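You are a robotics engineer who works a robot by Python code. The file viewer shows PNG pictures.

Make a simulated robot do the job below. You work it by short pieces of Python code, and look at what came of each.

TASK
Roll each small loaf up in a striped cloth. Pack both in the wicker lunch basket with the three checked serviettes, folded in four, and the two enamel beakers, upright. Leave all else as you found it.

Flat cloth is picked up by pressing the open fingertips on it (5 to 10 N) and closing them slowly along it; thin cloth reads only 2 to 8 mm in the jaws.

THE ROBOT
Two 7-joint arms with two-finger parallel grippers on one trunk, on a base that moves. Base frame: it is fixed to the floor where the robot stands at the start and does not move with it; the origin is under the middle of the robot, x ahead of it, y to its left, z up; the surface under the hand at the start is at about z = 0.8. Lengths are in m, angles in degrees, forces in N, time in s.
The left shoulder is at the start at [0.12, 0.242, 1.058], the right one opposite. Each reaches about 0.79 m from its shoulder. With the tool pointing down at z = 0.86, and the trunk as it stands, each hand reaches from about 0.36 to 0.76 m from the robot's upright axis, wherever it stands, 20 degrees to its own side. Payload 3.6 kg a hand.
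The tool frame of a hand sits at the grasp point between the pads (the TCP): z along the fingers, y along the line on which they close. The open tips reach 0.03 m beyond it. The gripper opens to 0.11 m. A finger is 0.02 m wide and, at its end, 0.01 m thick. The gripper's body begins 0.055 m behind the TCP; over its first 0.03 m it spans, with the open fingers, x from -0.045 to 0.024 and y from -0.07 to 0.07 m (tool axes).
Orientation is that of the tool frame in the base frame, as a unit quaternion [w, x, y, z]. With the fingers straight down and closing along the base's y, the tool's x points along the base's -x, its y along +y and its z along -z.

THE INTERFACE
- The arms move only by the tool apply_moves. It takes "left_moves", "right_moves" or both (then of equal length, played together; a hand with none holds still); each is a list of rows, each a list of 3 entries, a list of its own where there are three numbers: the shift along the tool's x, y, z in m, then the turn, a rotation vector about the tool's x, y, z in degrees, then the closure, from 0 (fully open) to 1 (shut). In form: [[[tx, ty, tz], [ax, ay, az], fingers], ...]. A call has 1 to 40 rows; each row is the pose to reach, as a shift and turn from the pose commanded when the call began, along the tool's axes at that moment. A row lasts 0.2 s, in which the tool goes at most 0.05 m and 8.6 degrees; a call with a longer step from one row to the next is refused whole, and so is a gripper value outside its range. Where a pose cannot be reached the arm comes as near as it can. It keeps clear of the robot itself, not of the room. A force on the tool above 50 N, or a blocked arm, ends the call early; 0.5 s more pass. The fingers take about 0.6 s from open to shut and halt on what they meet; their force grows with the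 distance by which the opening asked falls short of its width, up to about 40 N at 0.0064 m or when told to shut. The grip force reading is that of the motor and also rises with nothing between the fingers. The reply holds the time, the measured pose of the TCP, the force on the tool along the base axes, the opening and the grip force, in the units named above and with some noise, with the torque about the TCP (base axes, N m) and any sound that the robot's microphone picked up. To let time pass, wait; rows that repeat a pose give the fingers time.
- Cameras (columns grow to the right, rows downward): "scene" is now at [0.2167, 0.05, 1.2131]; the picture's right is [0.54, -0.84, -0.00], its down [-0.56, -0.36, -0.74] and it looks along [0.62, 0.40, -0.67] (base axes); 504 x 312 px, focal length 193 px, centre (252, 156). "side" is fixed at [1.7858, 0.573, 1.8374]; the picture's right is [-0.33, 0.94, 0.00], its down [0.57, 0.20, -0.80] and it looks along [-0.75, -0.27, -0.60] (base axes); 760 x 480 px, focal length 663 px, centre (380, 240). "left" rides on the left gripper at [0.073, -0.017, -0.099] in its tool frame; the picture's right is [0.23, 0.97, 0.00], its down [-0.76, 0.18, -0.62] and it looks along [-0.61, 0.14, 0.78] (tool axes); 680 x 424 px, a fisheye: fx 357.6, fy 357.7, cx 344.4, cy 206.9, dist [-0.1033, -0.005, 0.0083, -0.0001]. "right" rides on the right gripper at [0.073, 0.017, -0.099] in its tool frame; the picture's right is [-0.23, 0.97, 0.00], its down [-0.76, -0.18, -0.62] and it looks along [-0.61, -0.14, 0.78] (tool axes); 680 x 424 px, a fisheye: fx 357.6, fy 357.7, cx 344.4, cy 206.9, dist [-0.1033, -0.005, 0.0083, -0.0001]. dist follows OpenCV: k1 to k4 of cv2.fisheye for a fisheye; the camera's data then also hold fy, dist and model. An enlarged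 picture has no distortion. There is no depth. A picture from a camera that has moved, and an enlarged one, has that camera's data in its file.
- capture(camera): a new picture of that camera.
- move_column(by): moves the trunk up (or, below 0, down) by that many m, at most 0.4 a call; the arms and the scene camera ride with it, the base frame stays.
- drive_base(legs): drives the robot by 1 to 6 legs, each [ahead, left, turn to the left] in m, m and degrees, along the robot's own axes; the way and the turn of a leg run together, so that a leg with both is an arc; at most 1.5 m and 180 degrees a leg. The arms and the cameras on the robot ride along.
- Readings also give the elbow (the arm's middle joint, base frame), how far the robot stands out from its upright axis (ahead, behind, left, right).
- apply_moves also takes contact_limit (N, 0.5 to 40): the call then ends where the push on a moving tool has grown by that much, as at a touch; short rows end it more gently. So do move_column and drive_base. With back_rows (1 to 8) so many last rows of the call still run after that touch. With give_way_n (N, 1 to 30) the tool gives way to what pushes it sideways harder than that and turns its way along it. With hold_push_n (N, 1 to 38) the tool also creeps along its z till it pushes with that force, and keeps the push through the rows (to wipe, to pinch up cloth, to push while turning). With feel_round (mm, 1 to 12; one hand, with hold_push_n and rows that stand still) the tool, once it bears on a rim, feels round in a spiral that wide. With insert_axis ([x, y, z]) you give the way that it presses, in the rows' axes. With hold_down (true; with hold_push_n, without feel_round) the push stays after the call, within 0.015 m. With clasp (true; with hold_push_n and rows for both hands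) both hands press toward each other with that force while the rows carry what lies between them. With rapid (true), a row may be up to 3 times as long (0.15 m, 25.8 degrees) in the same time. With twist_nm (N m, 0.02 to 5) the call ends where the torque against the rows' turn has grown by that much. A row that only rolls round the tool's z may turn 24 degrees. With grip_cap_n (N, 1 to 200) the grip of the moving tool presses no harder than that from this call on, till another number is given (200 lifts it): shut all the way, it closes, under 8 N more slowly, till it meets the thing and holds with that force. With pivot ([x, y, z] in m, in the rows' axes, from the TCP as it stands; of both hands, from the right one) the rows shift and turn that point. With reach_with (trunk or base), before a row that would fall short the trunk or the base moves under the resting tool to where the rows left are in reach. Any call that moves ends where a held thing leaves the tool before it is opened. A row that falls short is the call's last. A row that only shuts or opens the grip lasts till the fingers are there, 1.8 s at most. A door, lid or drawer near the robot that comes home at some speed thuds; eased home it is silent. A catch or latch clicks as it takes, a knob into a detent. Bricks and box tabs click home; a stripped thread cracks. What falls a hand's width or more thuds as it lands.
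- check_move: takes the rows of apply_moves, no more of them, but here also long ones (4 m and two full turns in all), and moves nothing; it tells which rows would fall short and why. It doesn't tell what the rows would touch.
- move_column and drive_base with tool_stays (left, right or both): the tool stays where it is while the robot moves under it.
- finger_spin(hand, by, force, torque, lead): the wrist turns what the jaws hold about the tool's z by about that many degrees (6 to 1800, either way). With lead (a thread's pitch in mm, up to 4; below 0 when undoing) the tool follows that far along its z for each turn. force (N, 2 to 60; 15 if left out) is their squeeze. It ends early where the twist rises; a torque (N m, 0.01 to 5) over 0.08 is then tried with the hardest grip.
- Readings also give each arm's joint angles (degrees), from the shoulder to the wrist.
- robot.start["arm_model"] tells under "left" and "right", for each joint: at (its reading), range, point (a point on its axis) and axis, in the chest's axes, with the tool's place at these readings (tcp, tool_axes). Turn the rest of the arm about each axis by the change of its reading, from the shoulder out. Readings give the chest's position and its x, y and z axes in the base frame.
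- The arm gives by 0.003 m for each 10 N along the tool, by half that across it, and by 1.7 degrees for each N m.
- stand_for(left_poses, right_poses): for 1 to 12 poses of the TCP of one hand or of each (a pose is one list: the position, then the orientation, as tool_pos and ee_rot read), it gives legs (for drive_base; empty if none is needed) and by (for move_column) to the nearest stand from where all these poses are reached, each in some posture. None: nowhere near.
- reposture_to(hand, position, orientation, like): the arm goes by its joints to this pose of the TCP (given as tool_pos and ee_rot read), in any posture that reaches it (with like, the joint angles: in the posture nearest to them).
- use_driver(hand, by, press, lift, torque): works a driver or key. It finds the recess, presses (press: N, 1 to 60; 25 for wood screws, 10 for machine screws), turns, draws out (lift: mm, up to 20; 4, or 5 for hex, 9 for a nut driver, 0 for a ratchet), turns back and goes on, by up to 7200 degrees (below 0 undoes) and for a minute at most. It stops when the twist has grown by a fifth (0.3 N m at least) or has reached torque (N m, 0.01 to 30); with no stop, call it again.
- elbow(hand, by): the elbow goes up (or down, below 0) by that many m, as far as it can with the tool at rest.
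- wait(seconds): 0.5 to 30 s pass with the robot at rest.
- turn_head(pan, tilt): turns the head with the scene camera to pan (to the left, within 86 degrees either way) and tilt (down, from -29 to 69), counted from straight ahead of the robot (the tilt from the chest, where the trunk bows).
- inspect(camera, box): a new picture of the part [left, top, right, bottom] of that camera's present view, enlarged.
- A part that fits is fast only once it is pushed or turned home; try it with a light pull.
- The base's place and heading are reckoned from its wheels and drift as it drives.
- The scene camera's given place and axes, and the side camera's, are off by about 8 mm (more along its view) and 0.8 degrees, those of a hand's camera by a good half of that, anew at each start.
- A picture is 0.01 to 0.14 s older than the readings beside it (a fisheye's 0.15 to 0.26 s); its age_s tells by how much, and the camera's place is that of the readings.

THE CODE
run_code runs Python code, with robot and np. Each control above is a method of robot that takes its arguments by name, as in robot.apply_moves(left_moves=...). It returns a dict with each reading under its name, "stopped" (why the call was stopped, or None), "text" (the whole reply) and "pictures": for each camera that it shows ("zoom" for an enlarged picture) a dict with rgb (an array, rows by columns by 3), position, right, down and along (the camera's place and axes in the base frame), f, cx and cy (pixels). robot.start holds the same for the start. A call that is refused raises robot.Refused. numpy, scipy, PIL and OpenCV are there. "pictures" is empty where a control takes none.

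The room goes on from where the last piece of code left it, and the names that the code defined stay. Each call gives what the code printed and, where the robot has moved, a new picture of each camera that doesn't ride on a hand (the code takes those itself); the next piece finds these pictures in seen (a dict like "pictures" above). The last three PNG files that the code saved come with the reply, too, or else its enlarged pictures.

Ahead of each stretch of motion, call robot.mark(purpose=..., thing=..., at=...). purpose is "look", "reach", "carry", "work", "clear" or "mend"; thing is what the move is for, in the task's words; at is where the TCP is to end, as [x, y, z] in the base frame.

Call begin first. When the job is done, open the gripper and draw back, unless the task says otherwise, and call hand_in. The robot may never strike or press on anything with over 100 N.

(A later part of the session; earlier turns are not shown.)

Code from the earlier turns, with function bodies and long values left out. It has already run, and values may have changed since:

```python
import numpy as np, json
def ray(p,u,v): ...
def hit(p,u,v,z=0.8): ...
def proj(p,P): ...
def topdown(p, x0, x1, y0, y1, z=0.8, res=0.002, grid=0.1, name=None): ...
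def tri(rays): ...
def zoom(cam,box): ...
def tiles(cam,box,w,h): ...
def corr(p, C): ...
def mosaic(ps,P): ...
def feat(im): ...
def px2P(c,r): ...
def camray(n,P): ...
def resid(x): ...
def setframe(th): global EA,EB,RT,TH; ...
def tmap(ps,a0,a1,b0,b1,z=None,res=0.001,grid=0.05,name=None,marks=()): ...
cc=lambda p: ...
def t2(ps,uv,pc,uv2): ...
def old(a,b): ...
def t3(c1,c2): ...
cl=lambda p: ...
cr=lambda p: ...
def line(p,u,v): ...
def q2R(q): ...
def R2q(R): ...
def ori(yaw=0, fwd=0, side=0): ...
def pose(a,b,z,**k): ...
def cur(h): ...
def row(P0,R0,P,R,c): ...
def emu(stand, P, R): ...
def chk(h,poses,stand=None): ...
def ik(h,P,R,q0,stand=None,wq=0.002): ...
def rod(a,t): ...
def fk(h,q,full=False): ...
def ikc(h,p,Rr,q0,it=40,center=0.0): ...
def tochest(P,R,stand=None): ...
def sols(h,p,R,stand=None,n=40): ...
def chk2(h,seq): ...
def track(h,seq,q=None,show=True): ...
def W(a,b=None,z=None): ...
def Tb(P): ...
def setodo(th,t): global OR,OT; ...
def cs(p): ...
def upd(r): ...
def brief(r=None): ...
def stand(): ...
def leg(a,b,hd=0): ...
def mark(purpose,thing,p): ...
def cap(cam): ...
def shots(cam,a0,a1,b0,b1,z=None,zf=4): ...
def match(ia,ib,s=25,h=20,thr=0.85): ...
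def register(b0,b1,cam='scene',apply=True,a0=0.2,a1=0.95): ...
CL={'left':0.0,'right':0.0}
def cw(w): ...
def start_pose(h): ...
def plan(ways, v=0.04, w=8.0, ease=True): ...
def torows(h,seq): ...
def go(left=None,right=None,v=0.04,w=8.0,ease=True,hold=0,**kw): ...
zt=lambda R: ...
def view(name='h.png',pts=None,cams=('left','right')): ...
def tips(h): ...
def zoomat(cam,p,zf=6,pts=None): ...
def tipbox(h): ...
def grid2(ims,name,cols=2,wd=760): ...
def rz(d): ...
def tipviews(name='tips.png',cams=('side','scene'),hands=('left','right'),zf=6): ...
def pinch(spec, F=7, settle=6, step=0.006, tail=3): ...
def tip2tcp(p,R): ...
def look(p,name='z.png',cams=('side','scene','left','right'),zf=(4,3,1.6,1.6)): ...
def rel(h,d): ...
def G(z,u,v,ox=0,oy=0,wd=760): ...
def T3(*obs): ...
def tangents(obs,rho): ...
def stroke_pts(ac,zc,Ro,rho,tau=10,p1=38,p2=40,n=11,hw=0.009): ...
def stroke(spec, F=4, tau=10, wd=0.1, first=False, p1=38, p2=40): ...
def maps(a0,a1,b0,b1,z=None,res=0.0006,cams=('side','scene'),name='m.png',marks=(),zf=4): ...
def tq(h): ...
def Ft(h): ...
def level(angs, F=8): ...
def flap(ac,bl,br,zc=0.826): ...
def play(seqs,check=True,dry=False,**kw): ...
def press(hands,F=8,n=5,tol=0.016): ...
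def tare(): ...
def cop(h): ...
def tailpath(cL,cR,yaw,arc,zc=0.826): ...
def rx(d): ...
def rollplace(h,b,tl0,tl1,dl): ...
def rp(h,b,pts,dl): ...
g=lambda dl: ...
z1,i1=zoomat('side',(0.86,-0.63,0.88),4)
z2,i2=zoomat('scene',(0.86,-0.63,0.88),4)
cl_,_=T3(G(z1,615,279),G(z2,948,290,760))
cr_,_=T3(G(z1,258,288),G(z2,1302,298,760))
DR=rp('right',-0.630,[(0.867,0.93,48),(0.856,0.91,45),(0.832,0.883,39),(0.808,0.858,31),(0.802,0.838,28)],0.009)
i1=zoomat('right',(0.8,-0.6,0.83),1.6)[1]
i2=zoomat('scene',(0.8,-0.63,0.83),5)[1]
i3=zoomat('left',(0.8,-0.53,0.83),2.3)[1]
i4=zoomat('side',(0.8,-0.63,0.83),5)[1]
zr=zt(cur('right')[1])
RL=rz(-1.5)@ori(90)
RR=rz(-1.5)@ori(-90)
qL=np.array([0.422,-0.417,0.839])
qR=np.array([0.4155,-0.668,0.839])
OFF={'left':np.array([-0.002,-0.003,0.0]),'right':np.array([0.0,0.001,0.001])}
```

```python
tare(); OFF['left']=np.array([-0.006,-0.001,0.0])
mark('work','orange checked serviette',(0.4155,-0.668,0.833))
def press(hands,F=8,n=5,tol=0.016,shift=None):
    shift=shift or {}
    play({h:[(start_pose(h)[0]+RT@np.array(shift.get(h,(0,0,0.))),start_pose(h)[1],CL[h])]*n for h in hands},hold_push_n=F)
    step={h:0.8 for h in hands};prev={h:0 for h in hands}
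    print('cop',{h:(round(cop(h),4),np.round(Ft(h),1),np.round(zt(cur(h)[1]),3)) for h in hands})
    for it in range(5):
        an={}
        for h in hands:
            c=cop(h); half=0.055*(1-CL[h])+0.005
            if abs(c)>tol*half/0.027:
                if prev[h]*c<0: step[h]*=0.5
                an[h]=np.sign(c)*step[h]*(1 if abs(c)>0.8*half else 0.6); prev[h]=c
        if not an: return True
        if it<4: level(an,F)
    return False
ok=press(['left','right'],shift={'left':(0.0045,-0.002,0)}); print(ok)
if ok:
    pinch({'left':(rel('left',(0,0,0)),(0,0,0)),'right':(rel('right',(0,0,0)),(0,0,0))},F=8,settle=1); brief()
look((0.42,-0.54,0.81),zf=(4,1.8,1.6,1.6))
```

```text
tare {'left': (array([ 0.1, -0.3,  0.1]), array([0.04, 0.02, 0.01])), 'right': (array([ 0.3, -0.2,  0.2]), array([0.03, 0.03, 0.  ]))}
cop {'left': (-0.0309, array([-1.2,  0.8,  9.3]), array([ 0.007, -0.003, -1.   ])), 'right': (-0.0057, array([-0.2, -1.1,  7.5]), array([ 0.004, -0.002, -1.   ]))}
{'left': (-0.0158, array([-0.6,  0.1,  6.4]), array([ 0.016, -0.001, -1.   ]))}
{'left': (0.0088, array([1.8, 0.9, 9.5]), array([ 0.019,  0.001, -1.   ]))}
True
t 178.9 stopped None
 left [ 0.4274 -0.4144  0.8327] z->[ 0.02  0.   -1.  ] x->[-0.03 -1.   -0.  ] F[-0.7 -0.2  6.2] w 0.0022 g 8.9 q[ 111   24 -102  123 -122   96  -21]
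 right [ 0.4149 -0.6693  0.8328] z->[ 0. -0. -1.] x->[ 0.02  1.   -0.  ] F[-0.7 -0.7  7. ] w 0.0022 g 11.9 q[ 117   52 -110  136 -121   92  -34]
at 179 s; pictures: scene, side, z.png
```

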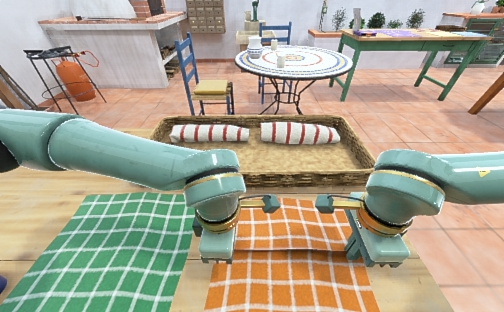

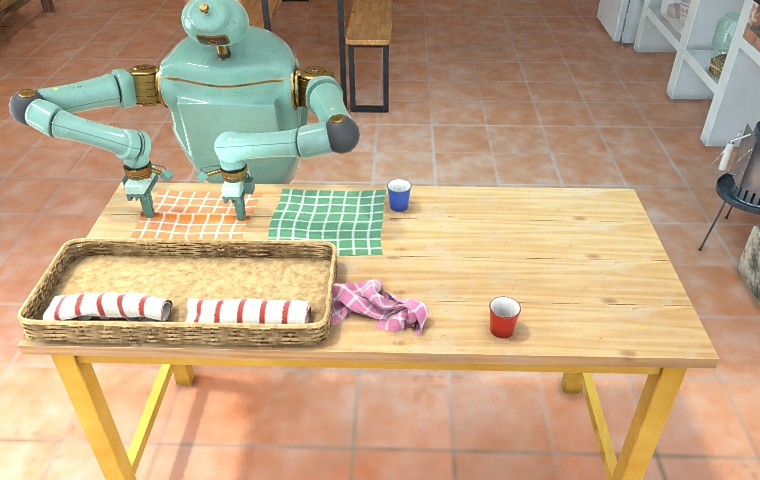

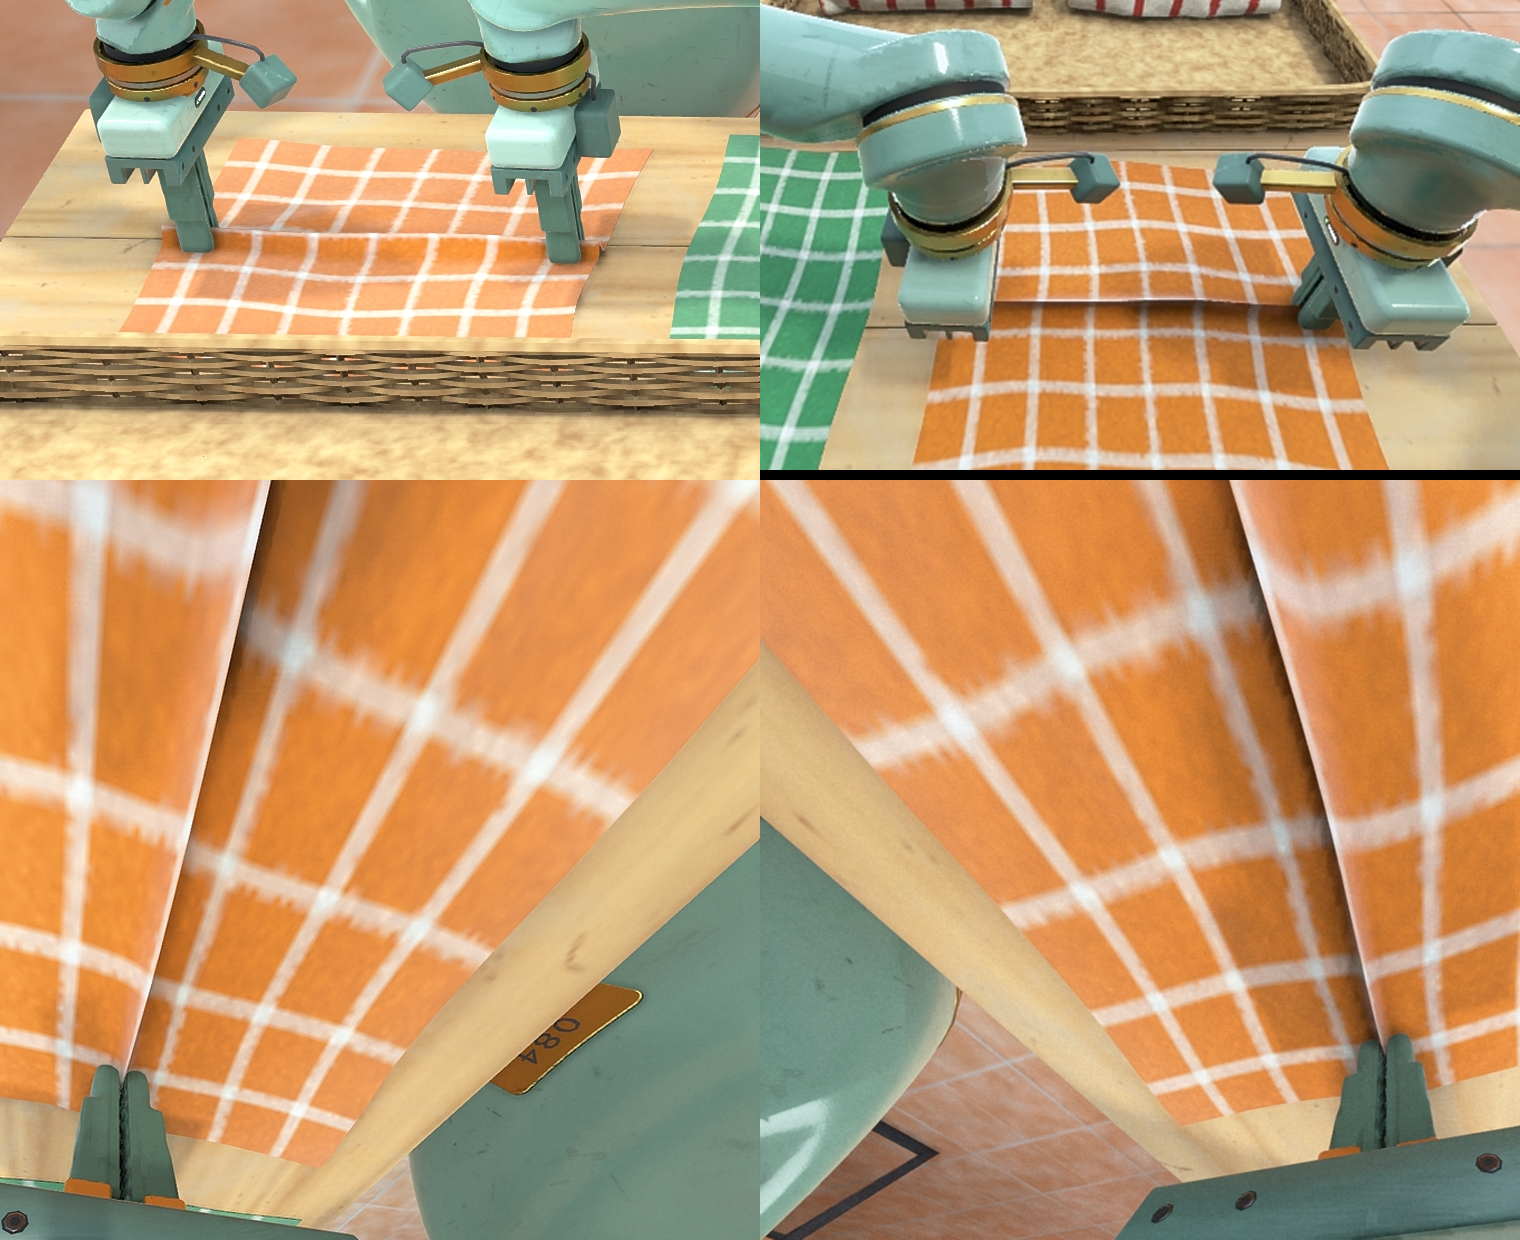

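```python
def duo(pts,bl,br,yaw,da=0.0,ori_l=90,ori_r=-90):
    L=[];R_=[]
    for a,z,tl in pts:
        A=rz(yaw)@ori(ori_l,tl);B=rz(yaw)@ori(ori_r,tl)
        L.append((tip2tcp((a+da/2,bl,z),A)-OFF['left'],A,None));R_.append((tip2tcp((a-da/2,br,z),B)-OFF['right'],B,None))
    return L,R_
up=[(0.416,0.85,-2),(0.40,0.92,-10),(0.378,0.962,-15)]
dn=[(0.388,0.944,-15),(0.415,0.922,-16),(0.455,0.882,-17),(0.495,0.840,-18),(0.52,0.815,-18)]
L,R_=duo(up+dn,-0.4145,-0.669,-0.7,0.003)
go(left=L,right=R_,dry=True)
mark('work','orange checked serviette',R_[2][0])
go(left=L[:3],right=R_[:3],v=0.028,hold=1); brief()
look((0.39,-0.54,0.88),zf=(3.5,1.3,1.3,1.3))
```

```text
11 rows every row is in reach
t 181.0 stopped None
 left [ 0.3938 -0.4126  0.991 ] z->[-0.26 -0.   -0.97] x->[-0.02 -1.    0.01] F[-0.1 -4.8 -0.1] w 0.0022 g 8.8 q[123  25 -86 116 -93 113 -35]
 right [ 0.3842 -0.6707  0.9895] z->[-0.25  0.01 -0.97] x->[0.01 1.   0.01] F[-0.3  5.1  0.2] w 0.0022 g 12.4 q[134  52 -98 128 -92 116 -54]
at 182 s; pictures: scene, side, z.png
```

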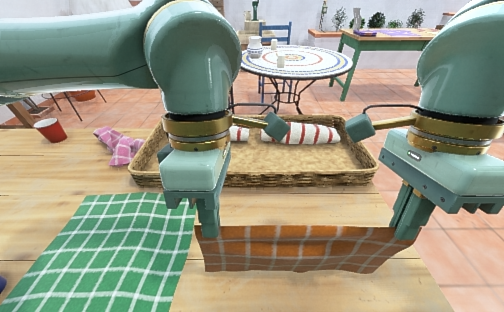

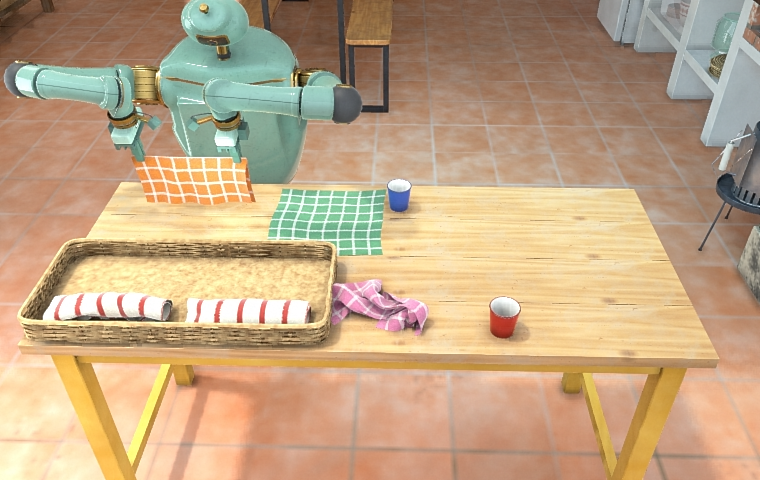

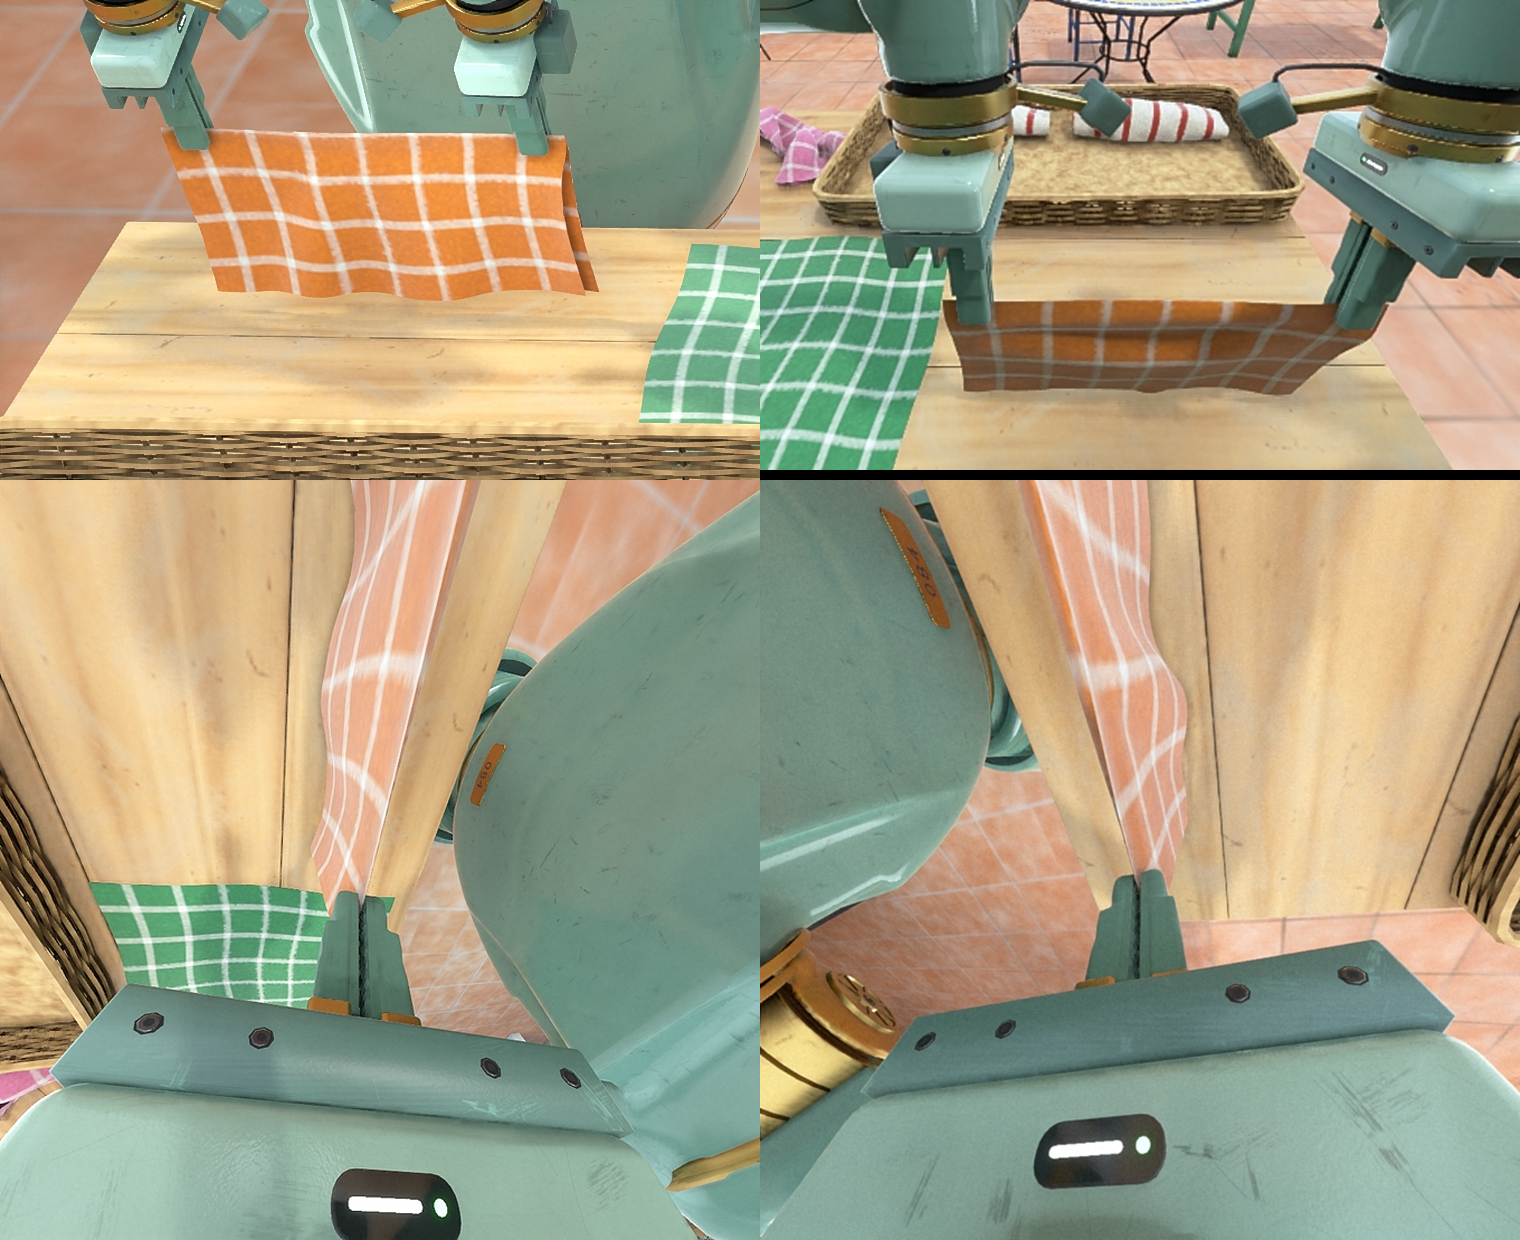

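```python
L,R_=duo(dn,-0.4168,-0.667,-0.7,0.003)
mark('work','orange checked serviette',R_[-1][0])
go(left=L,right=R_,v=0.02,hold=1); brief()
i1=zoomat('side',(0.46,-0.54,0.81),4)[1]; i2=zoomat('scene',(0.46,-0.54,0.81),1.8)[1]
grid2([i1,i2,zoomat('left',(0.48,-0.46,0.81),1.5)[1],zoomat('right',(0.48,-0.62,0.81),1.5)[1]],'z.png')
```

```text
t 185.0 stopped None
 left [ 0.537  -0.414   0.8422] z->[-0.31  0.   -0.95] x->[-0.02 -1.    0.  ] F[-0.3  0.1  0.2] w 0.0022 g 8.5 q[ 110   17 -102   83 -102  106  -61]
 right [ 0.5272 -0.6694  0.8418] z->[-0.3   0.01 -0.95] x->[0.01 1.   0.01] F[-0.5  0.5  0.4] w 0.0022 g 12.3 q[ 116   37 -110   95 -101  103  -70]
at 185 s; pictures: scene, side, z.png
```

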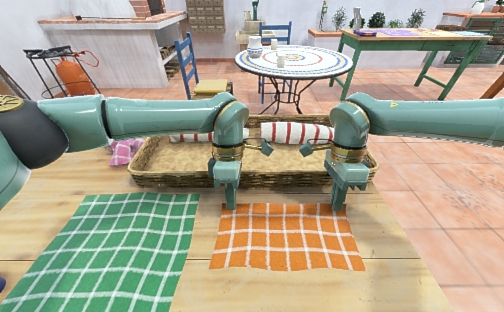

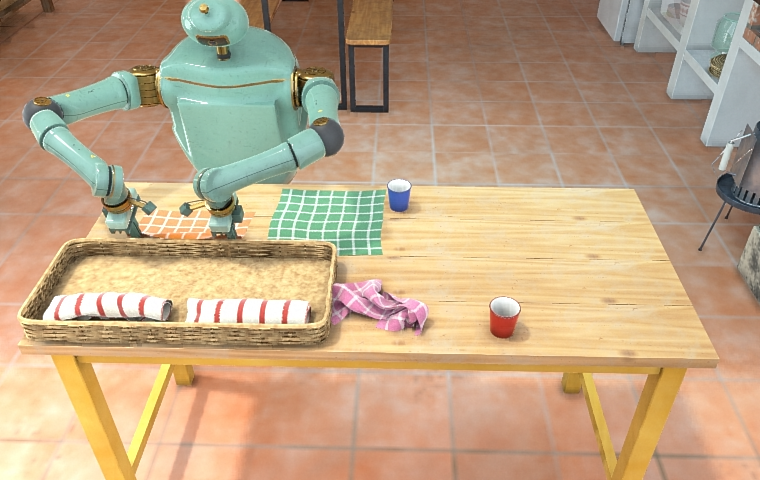

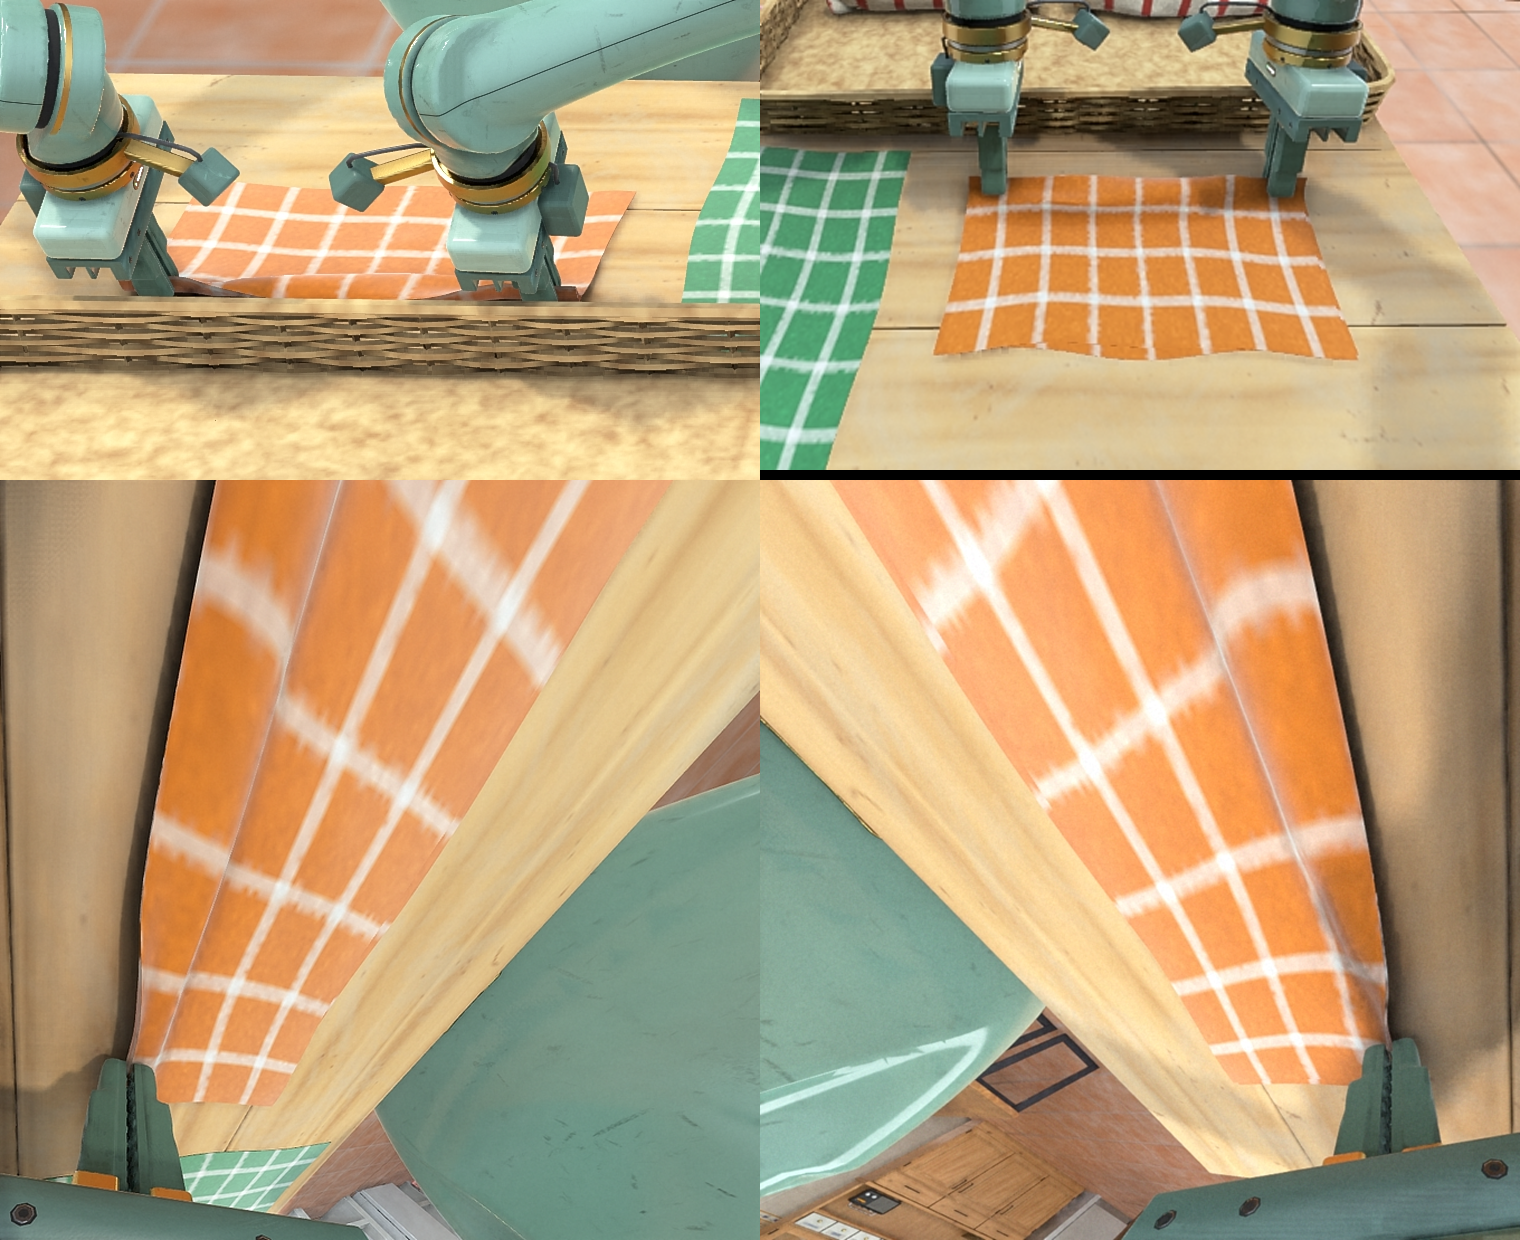

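```python
mark('clear','orange checked serviette',(0.49,-0.61,0.91))
go(left=[(rel('left',(0.003,0,0.002)),None,0.036)],right=[(rel('right',(0.003,0,0.002)),None,0.036)],ease=False,hold=1)
go(left=[(rel('left',(0.008,0,0.035)),ori(90,-12),None),((0.52,-0.30,0.95),ori(110,0),None)],right=[(rel('right',(0.008,0,0.035)),ori(-90,-12),None),((0.50,-0.63,0.925),ori(-135,0),0.044)],v=[0.025,0.04]); brief()
maps(0.33,0.60,-0.74,-0.35,cams=('side','scene'),zf=4,res=0.0005)
look((0.46,-0.54,0.81),cams=('left','right'),zf=(1.6,1.4))
```

```text
t 188.0 stopped None
 left [ 0.5208 -0.2987  0.9487] z->[-0. -0. -1.] x->[ 0.34 -0.94 -0.  ] F[ 0.  -0.6  0.1] w 0.0362 g 0.1 q[ 126   42  -99  110 -109  108  -37]
 right [ 0.4992 -0.6308  0.9243] z->[ 0.01  0.01 -1.  ] x->[0.7  0.71 0.01] F[0.1 0.1 0.1] w 0.0452 g 0.1 q[ 124   41 -101  115 -110  102   -5]
at 188 s; pictures: scene, side, m.png, z.png
```

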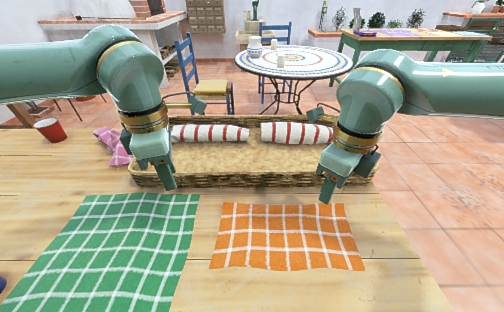

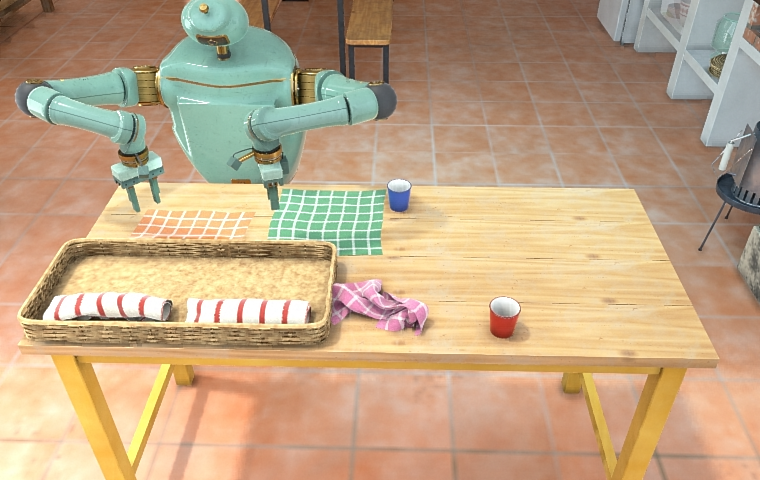

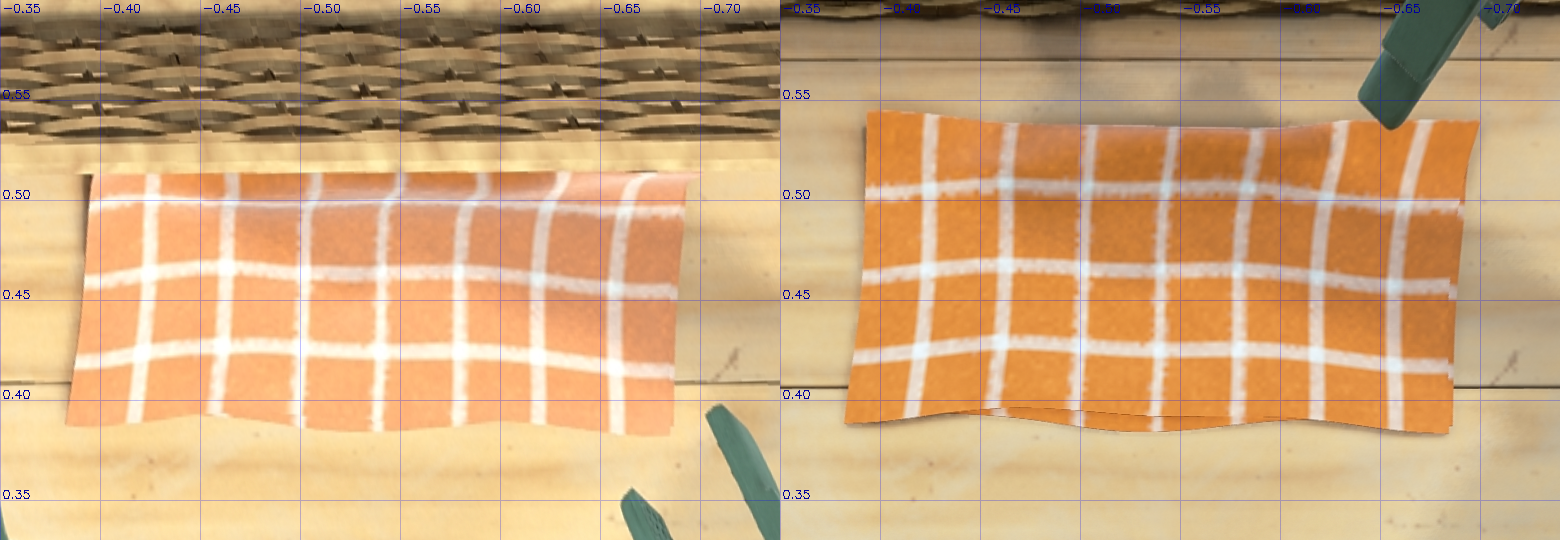

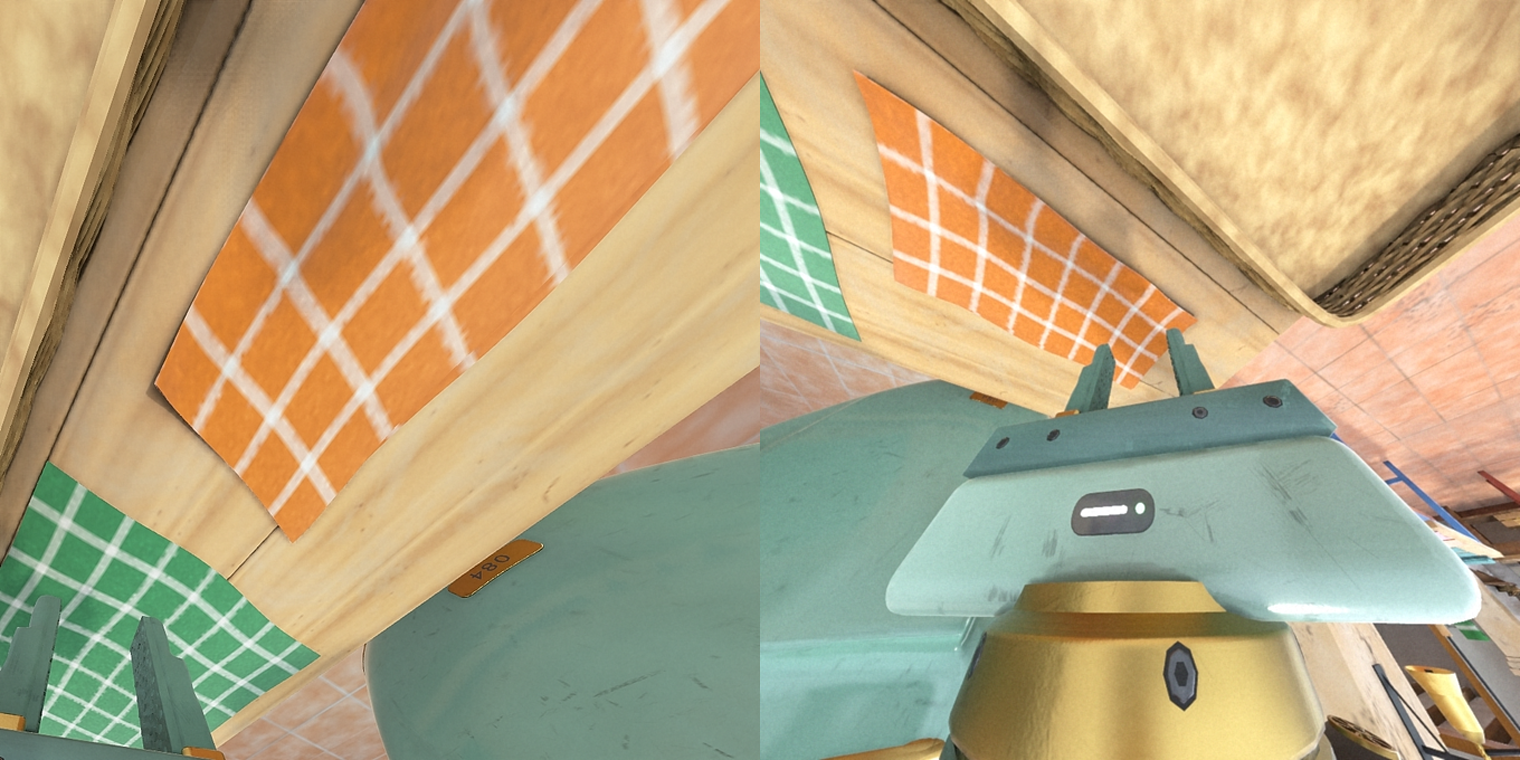

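```python
RR=rx(0.3)@ori(-182); qR=np.array([0.466,-0.541,0.842])
mark('reach','orange checked serviette',qR)
go(right=[(qR-OFF['right']+[0.004,-0.012,0.03],RR,0.052),(qR-OFF['right'],RR,0.052)],v=[0.04,0.02]); brief(); tare()
zz=tipviews(cams=('side','hand'),hands=('right',))
```

```text
t 190.3 stopped None
 left [ 0.5207 -0.2988  0.9488] z->[-0. -0. -1.] x->[ 0.34 -0.94 -0.  ] F[-0.3 -0.4  0. ] w 0.0362 g 0.0 q[ 126   42  -99  110 -109  108  -37]
 right [ 0.4656 -0.542   0.8409] z->[ 0.    0.01 -1.  ] x->[ 1.   -0.03  0.  ] F[ 0.1 -0.   0. ] w 0.0512 g 0.0 q[ 108   27  -97  116 -122  100   60]
tare {'left': (array([-0.2, -0.5,  0. ]), array([ 0.07, -0.03, -0.01])), 'right': (array([0.1, 0. , 0. ]), array([-0.01,  0.02, -0.01]))}
at 190 s; pictures: scene, side, tips.png
```

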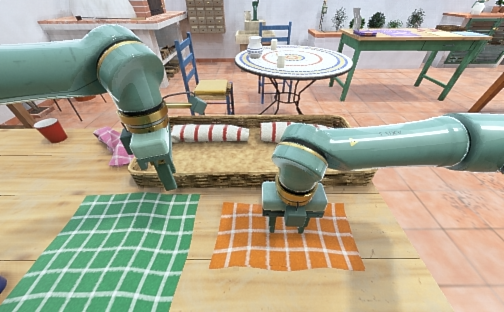

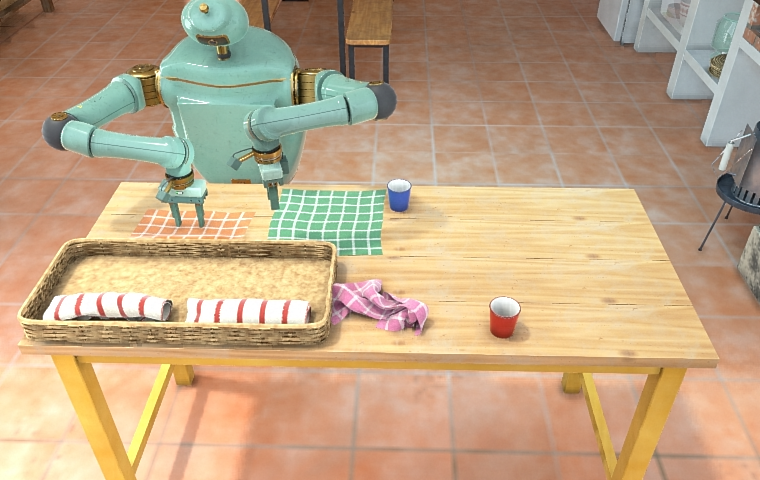

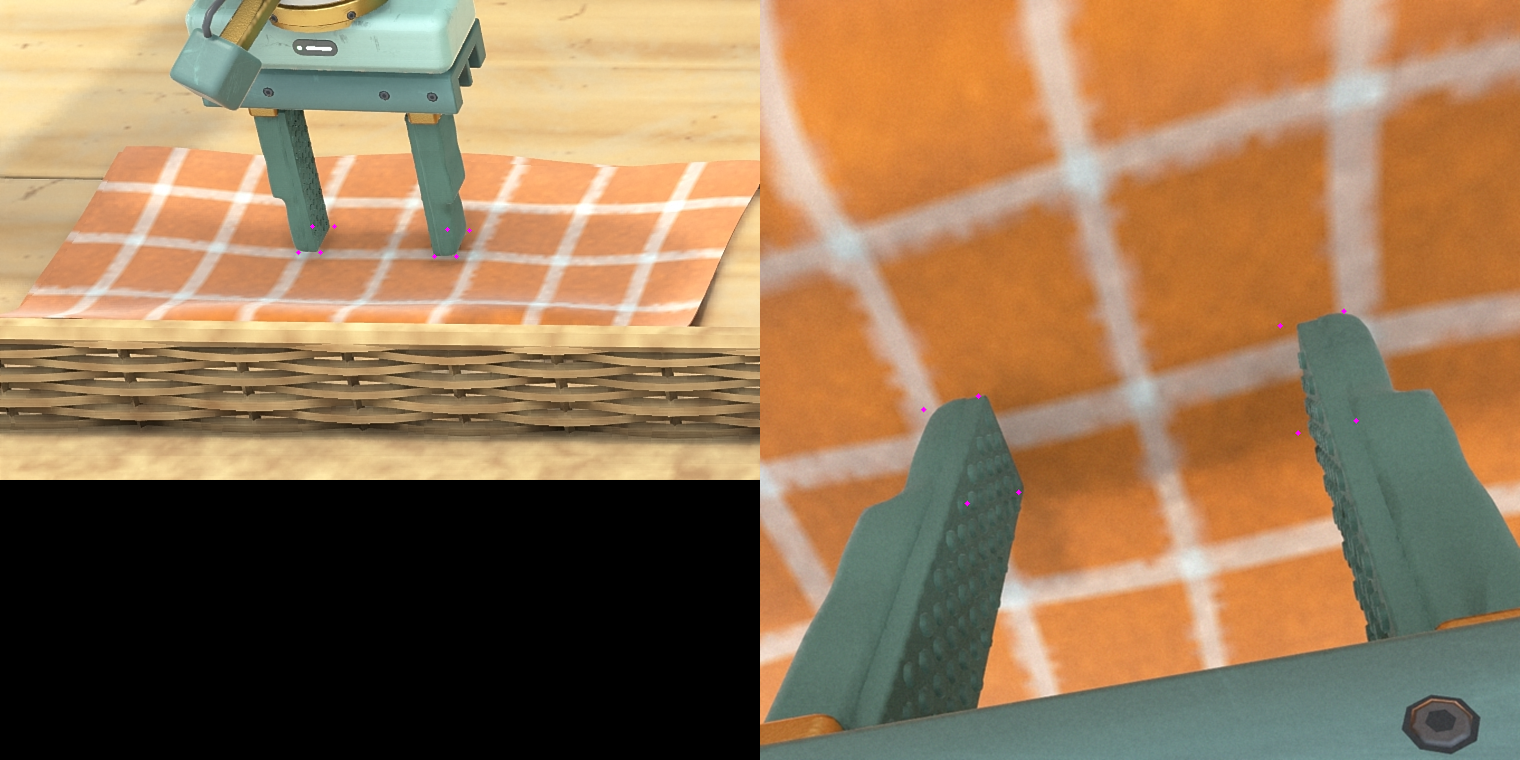

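```python
mark('work','orange checked serviette',(0.466,-0.541,0.835))
ok=press(['right'],F=9); print(ok)
if ok:
    pinch({'right':(rel('right',(0,0,0)),(0,0,0))},F=9,settle=1); brief()
maps(0.33,0.60,-0.74,-0.35,cams=('side','scene'),zf=4,res=0.0005)
grid2([zoomat('side',(0.46,-0.54,0.81),6)[1],zoomat('scene',(0.40,-0.54,0.81),4)[1],zoomat('right',(0.47,-0.54,0.81),2)[1],zoomat('left',(0.46,-0.52,0.81),2.5)[1]],'z.png')
```

```text
cop {'right': (0.0048, array([-1.1, -1. , 10.3]), array([ 0.005,  0.003, -1.   ]))}
True
t 196.0 stopped None
 left [ 0.5204 -0.2984  0.9489] z->[-0. -0. -1.] x->[ 0.34 -0.94 -0.  ] F[-0.2 -0.4  0.1] w 0.0362 g 0.2 q[ 126   42  -99  110 -109  108  -37]
 right [ 0.4652 -0.5418  0.8343] z->[ 0.01  0.02 -1.  ] x->[ 1.   -0.03  0.01] F[0.  2.  8.9] w 0.0088 g 36.6 q[ 107   27  -98  116 -123   99   60]
at 196 s; pictures: scene, side, m.png, z.png
```

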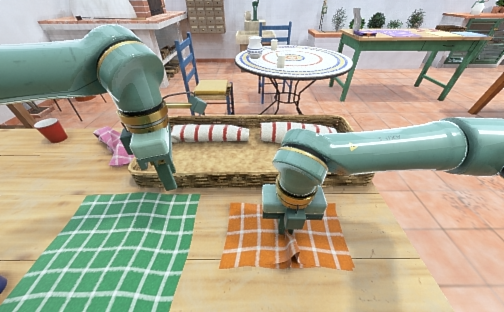

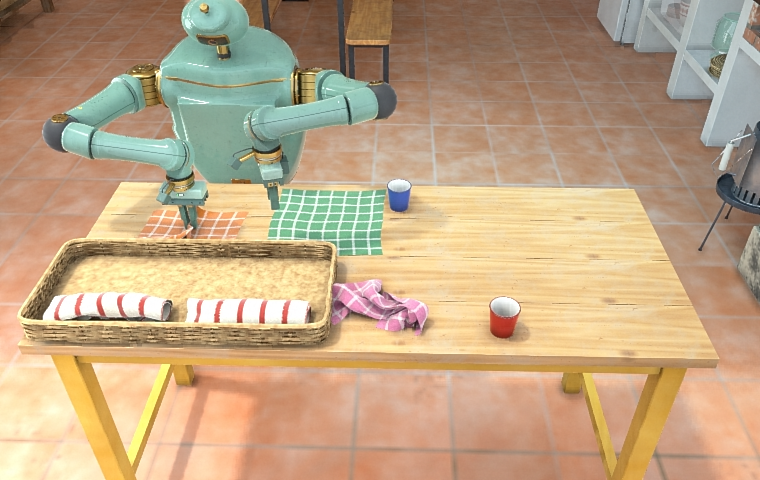

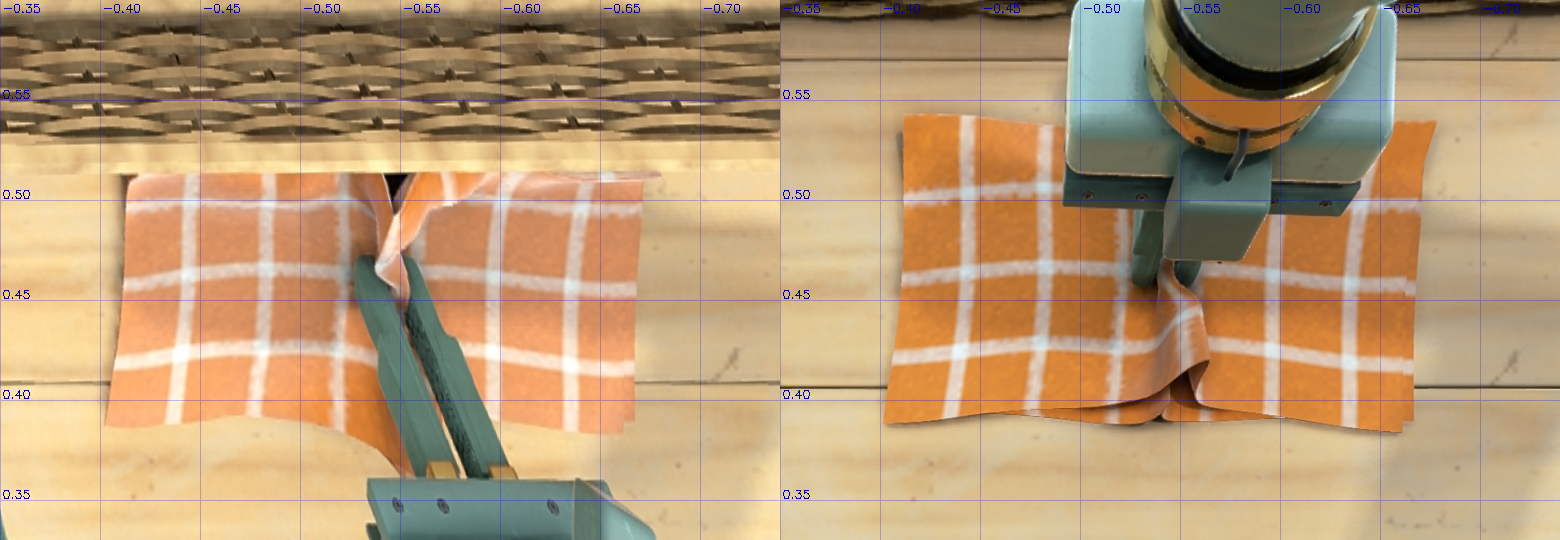

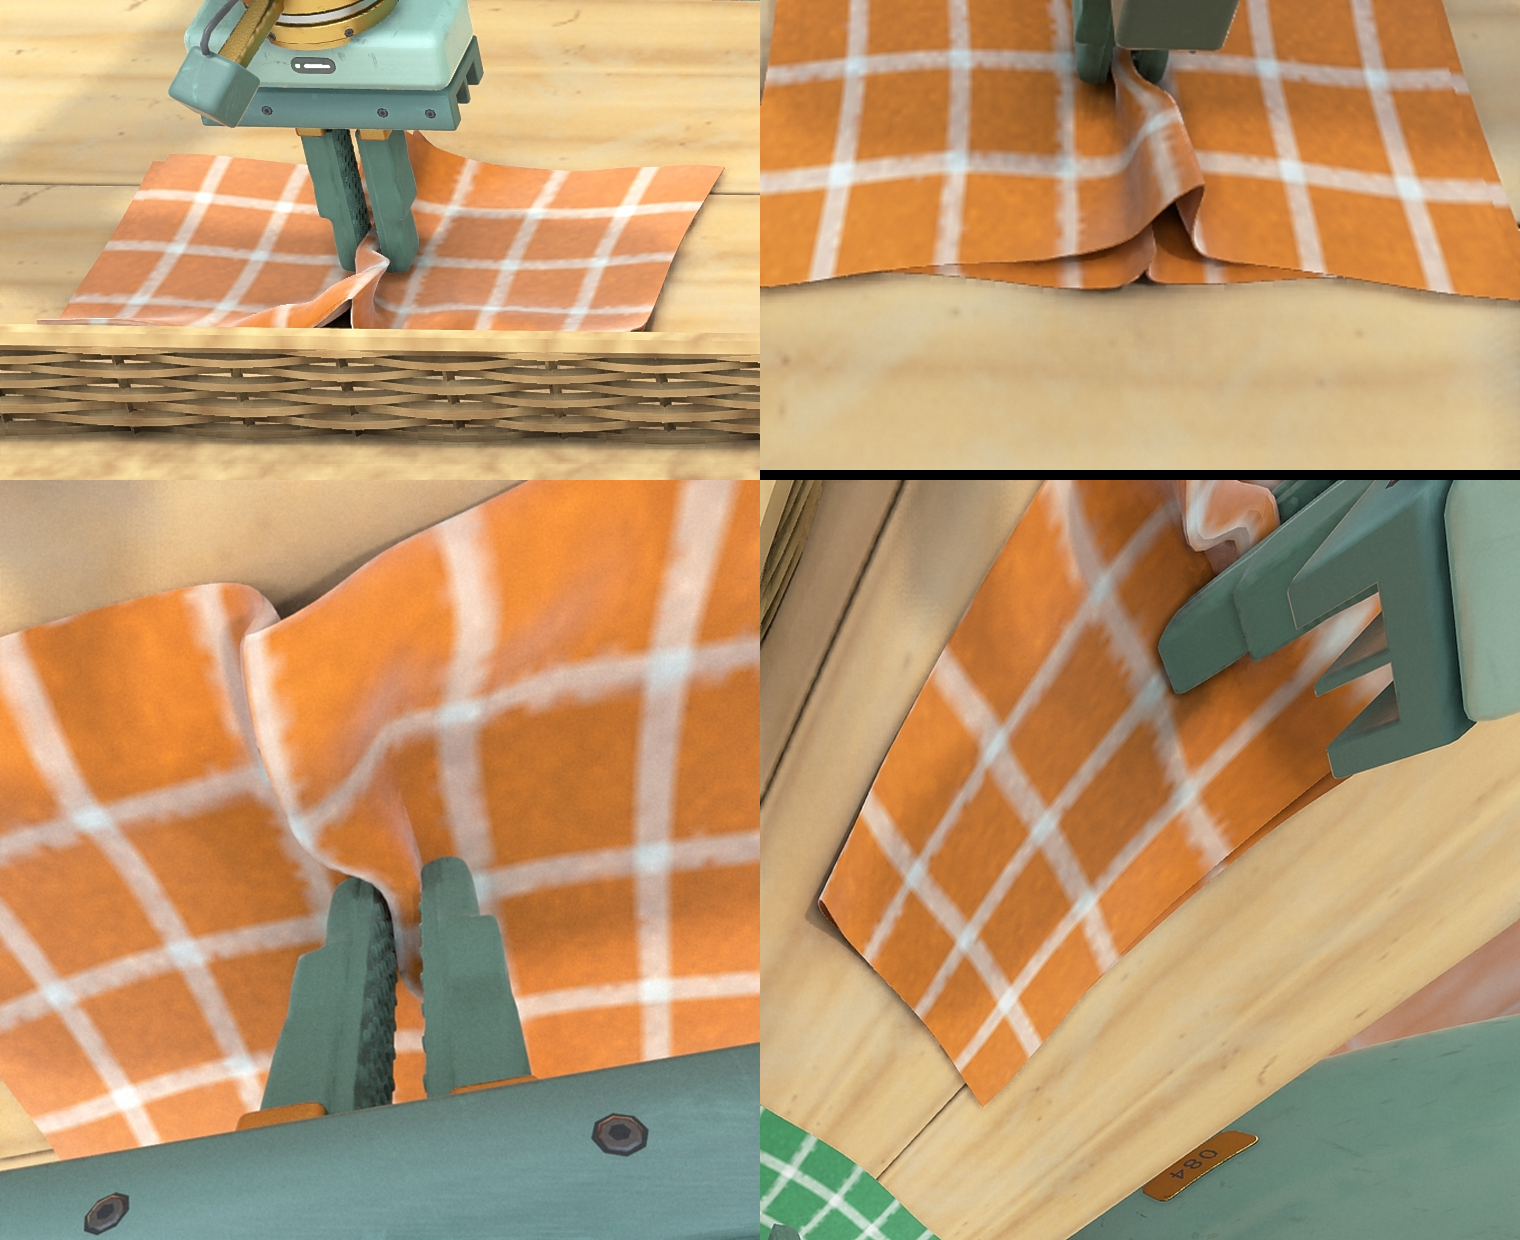

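```python
mark('carry','orange checked serviette',(0.50,-0.57,1.04))
go(right=[(rel('right',(0,0,0.06)),ori(180),None),(rel('right',(0.0,0,0.15)),None,None),((0.50,-0.58,1.04),None,None)],v=0.028,hold=1); brief()
look((0.5,-0.58,0.93),zf=(5,1.8,1.6,1.4))
```

```text
t 198.9 stopped None
 left [ 0.5209 -0.2987  0.9488] z->[-0. -0. -1.] x->[ 0.34 -0.94 -0.  ] F[-0.  -0.1  0. ] w 0.0362 g 0.0 q[ 126   42  -99  110 -109  108  -37]
 right [ 0.4987 -0.5814  1.039 ] z->[ 0.    0.01 -1.  ] x->[1. 0. 0.] F[ 0.2 -0.1  0. ] w 0.0061 g 25.9 q[ 132   31  -90  104 -106  119   33]
at 201 s; pictures: scene, side, z.png
```

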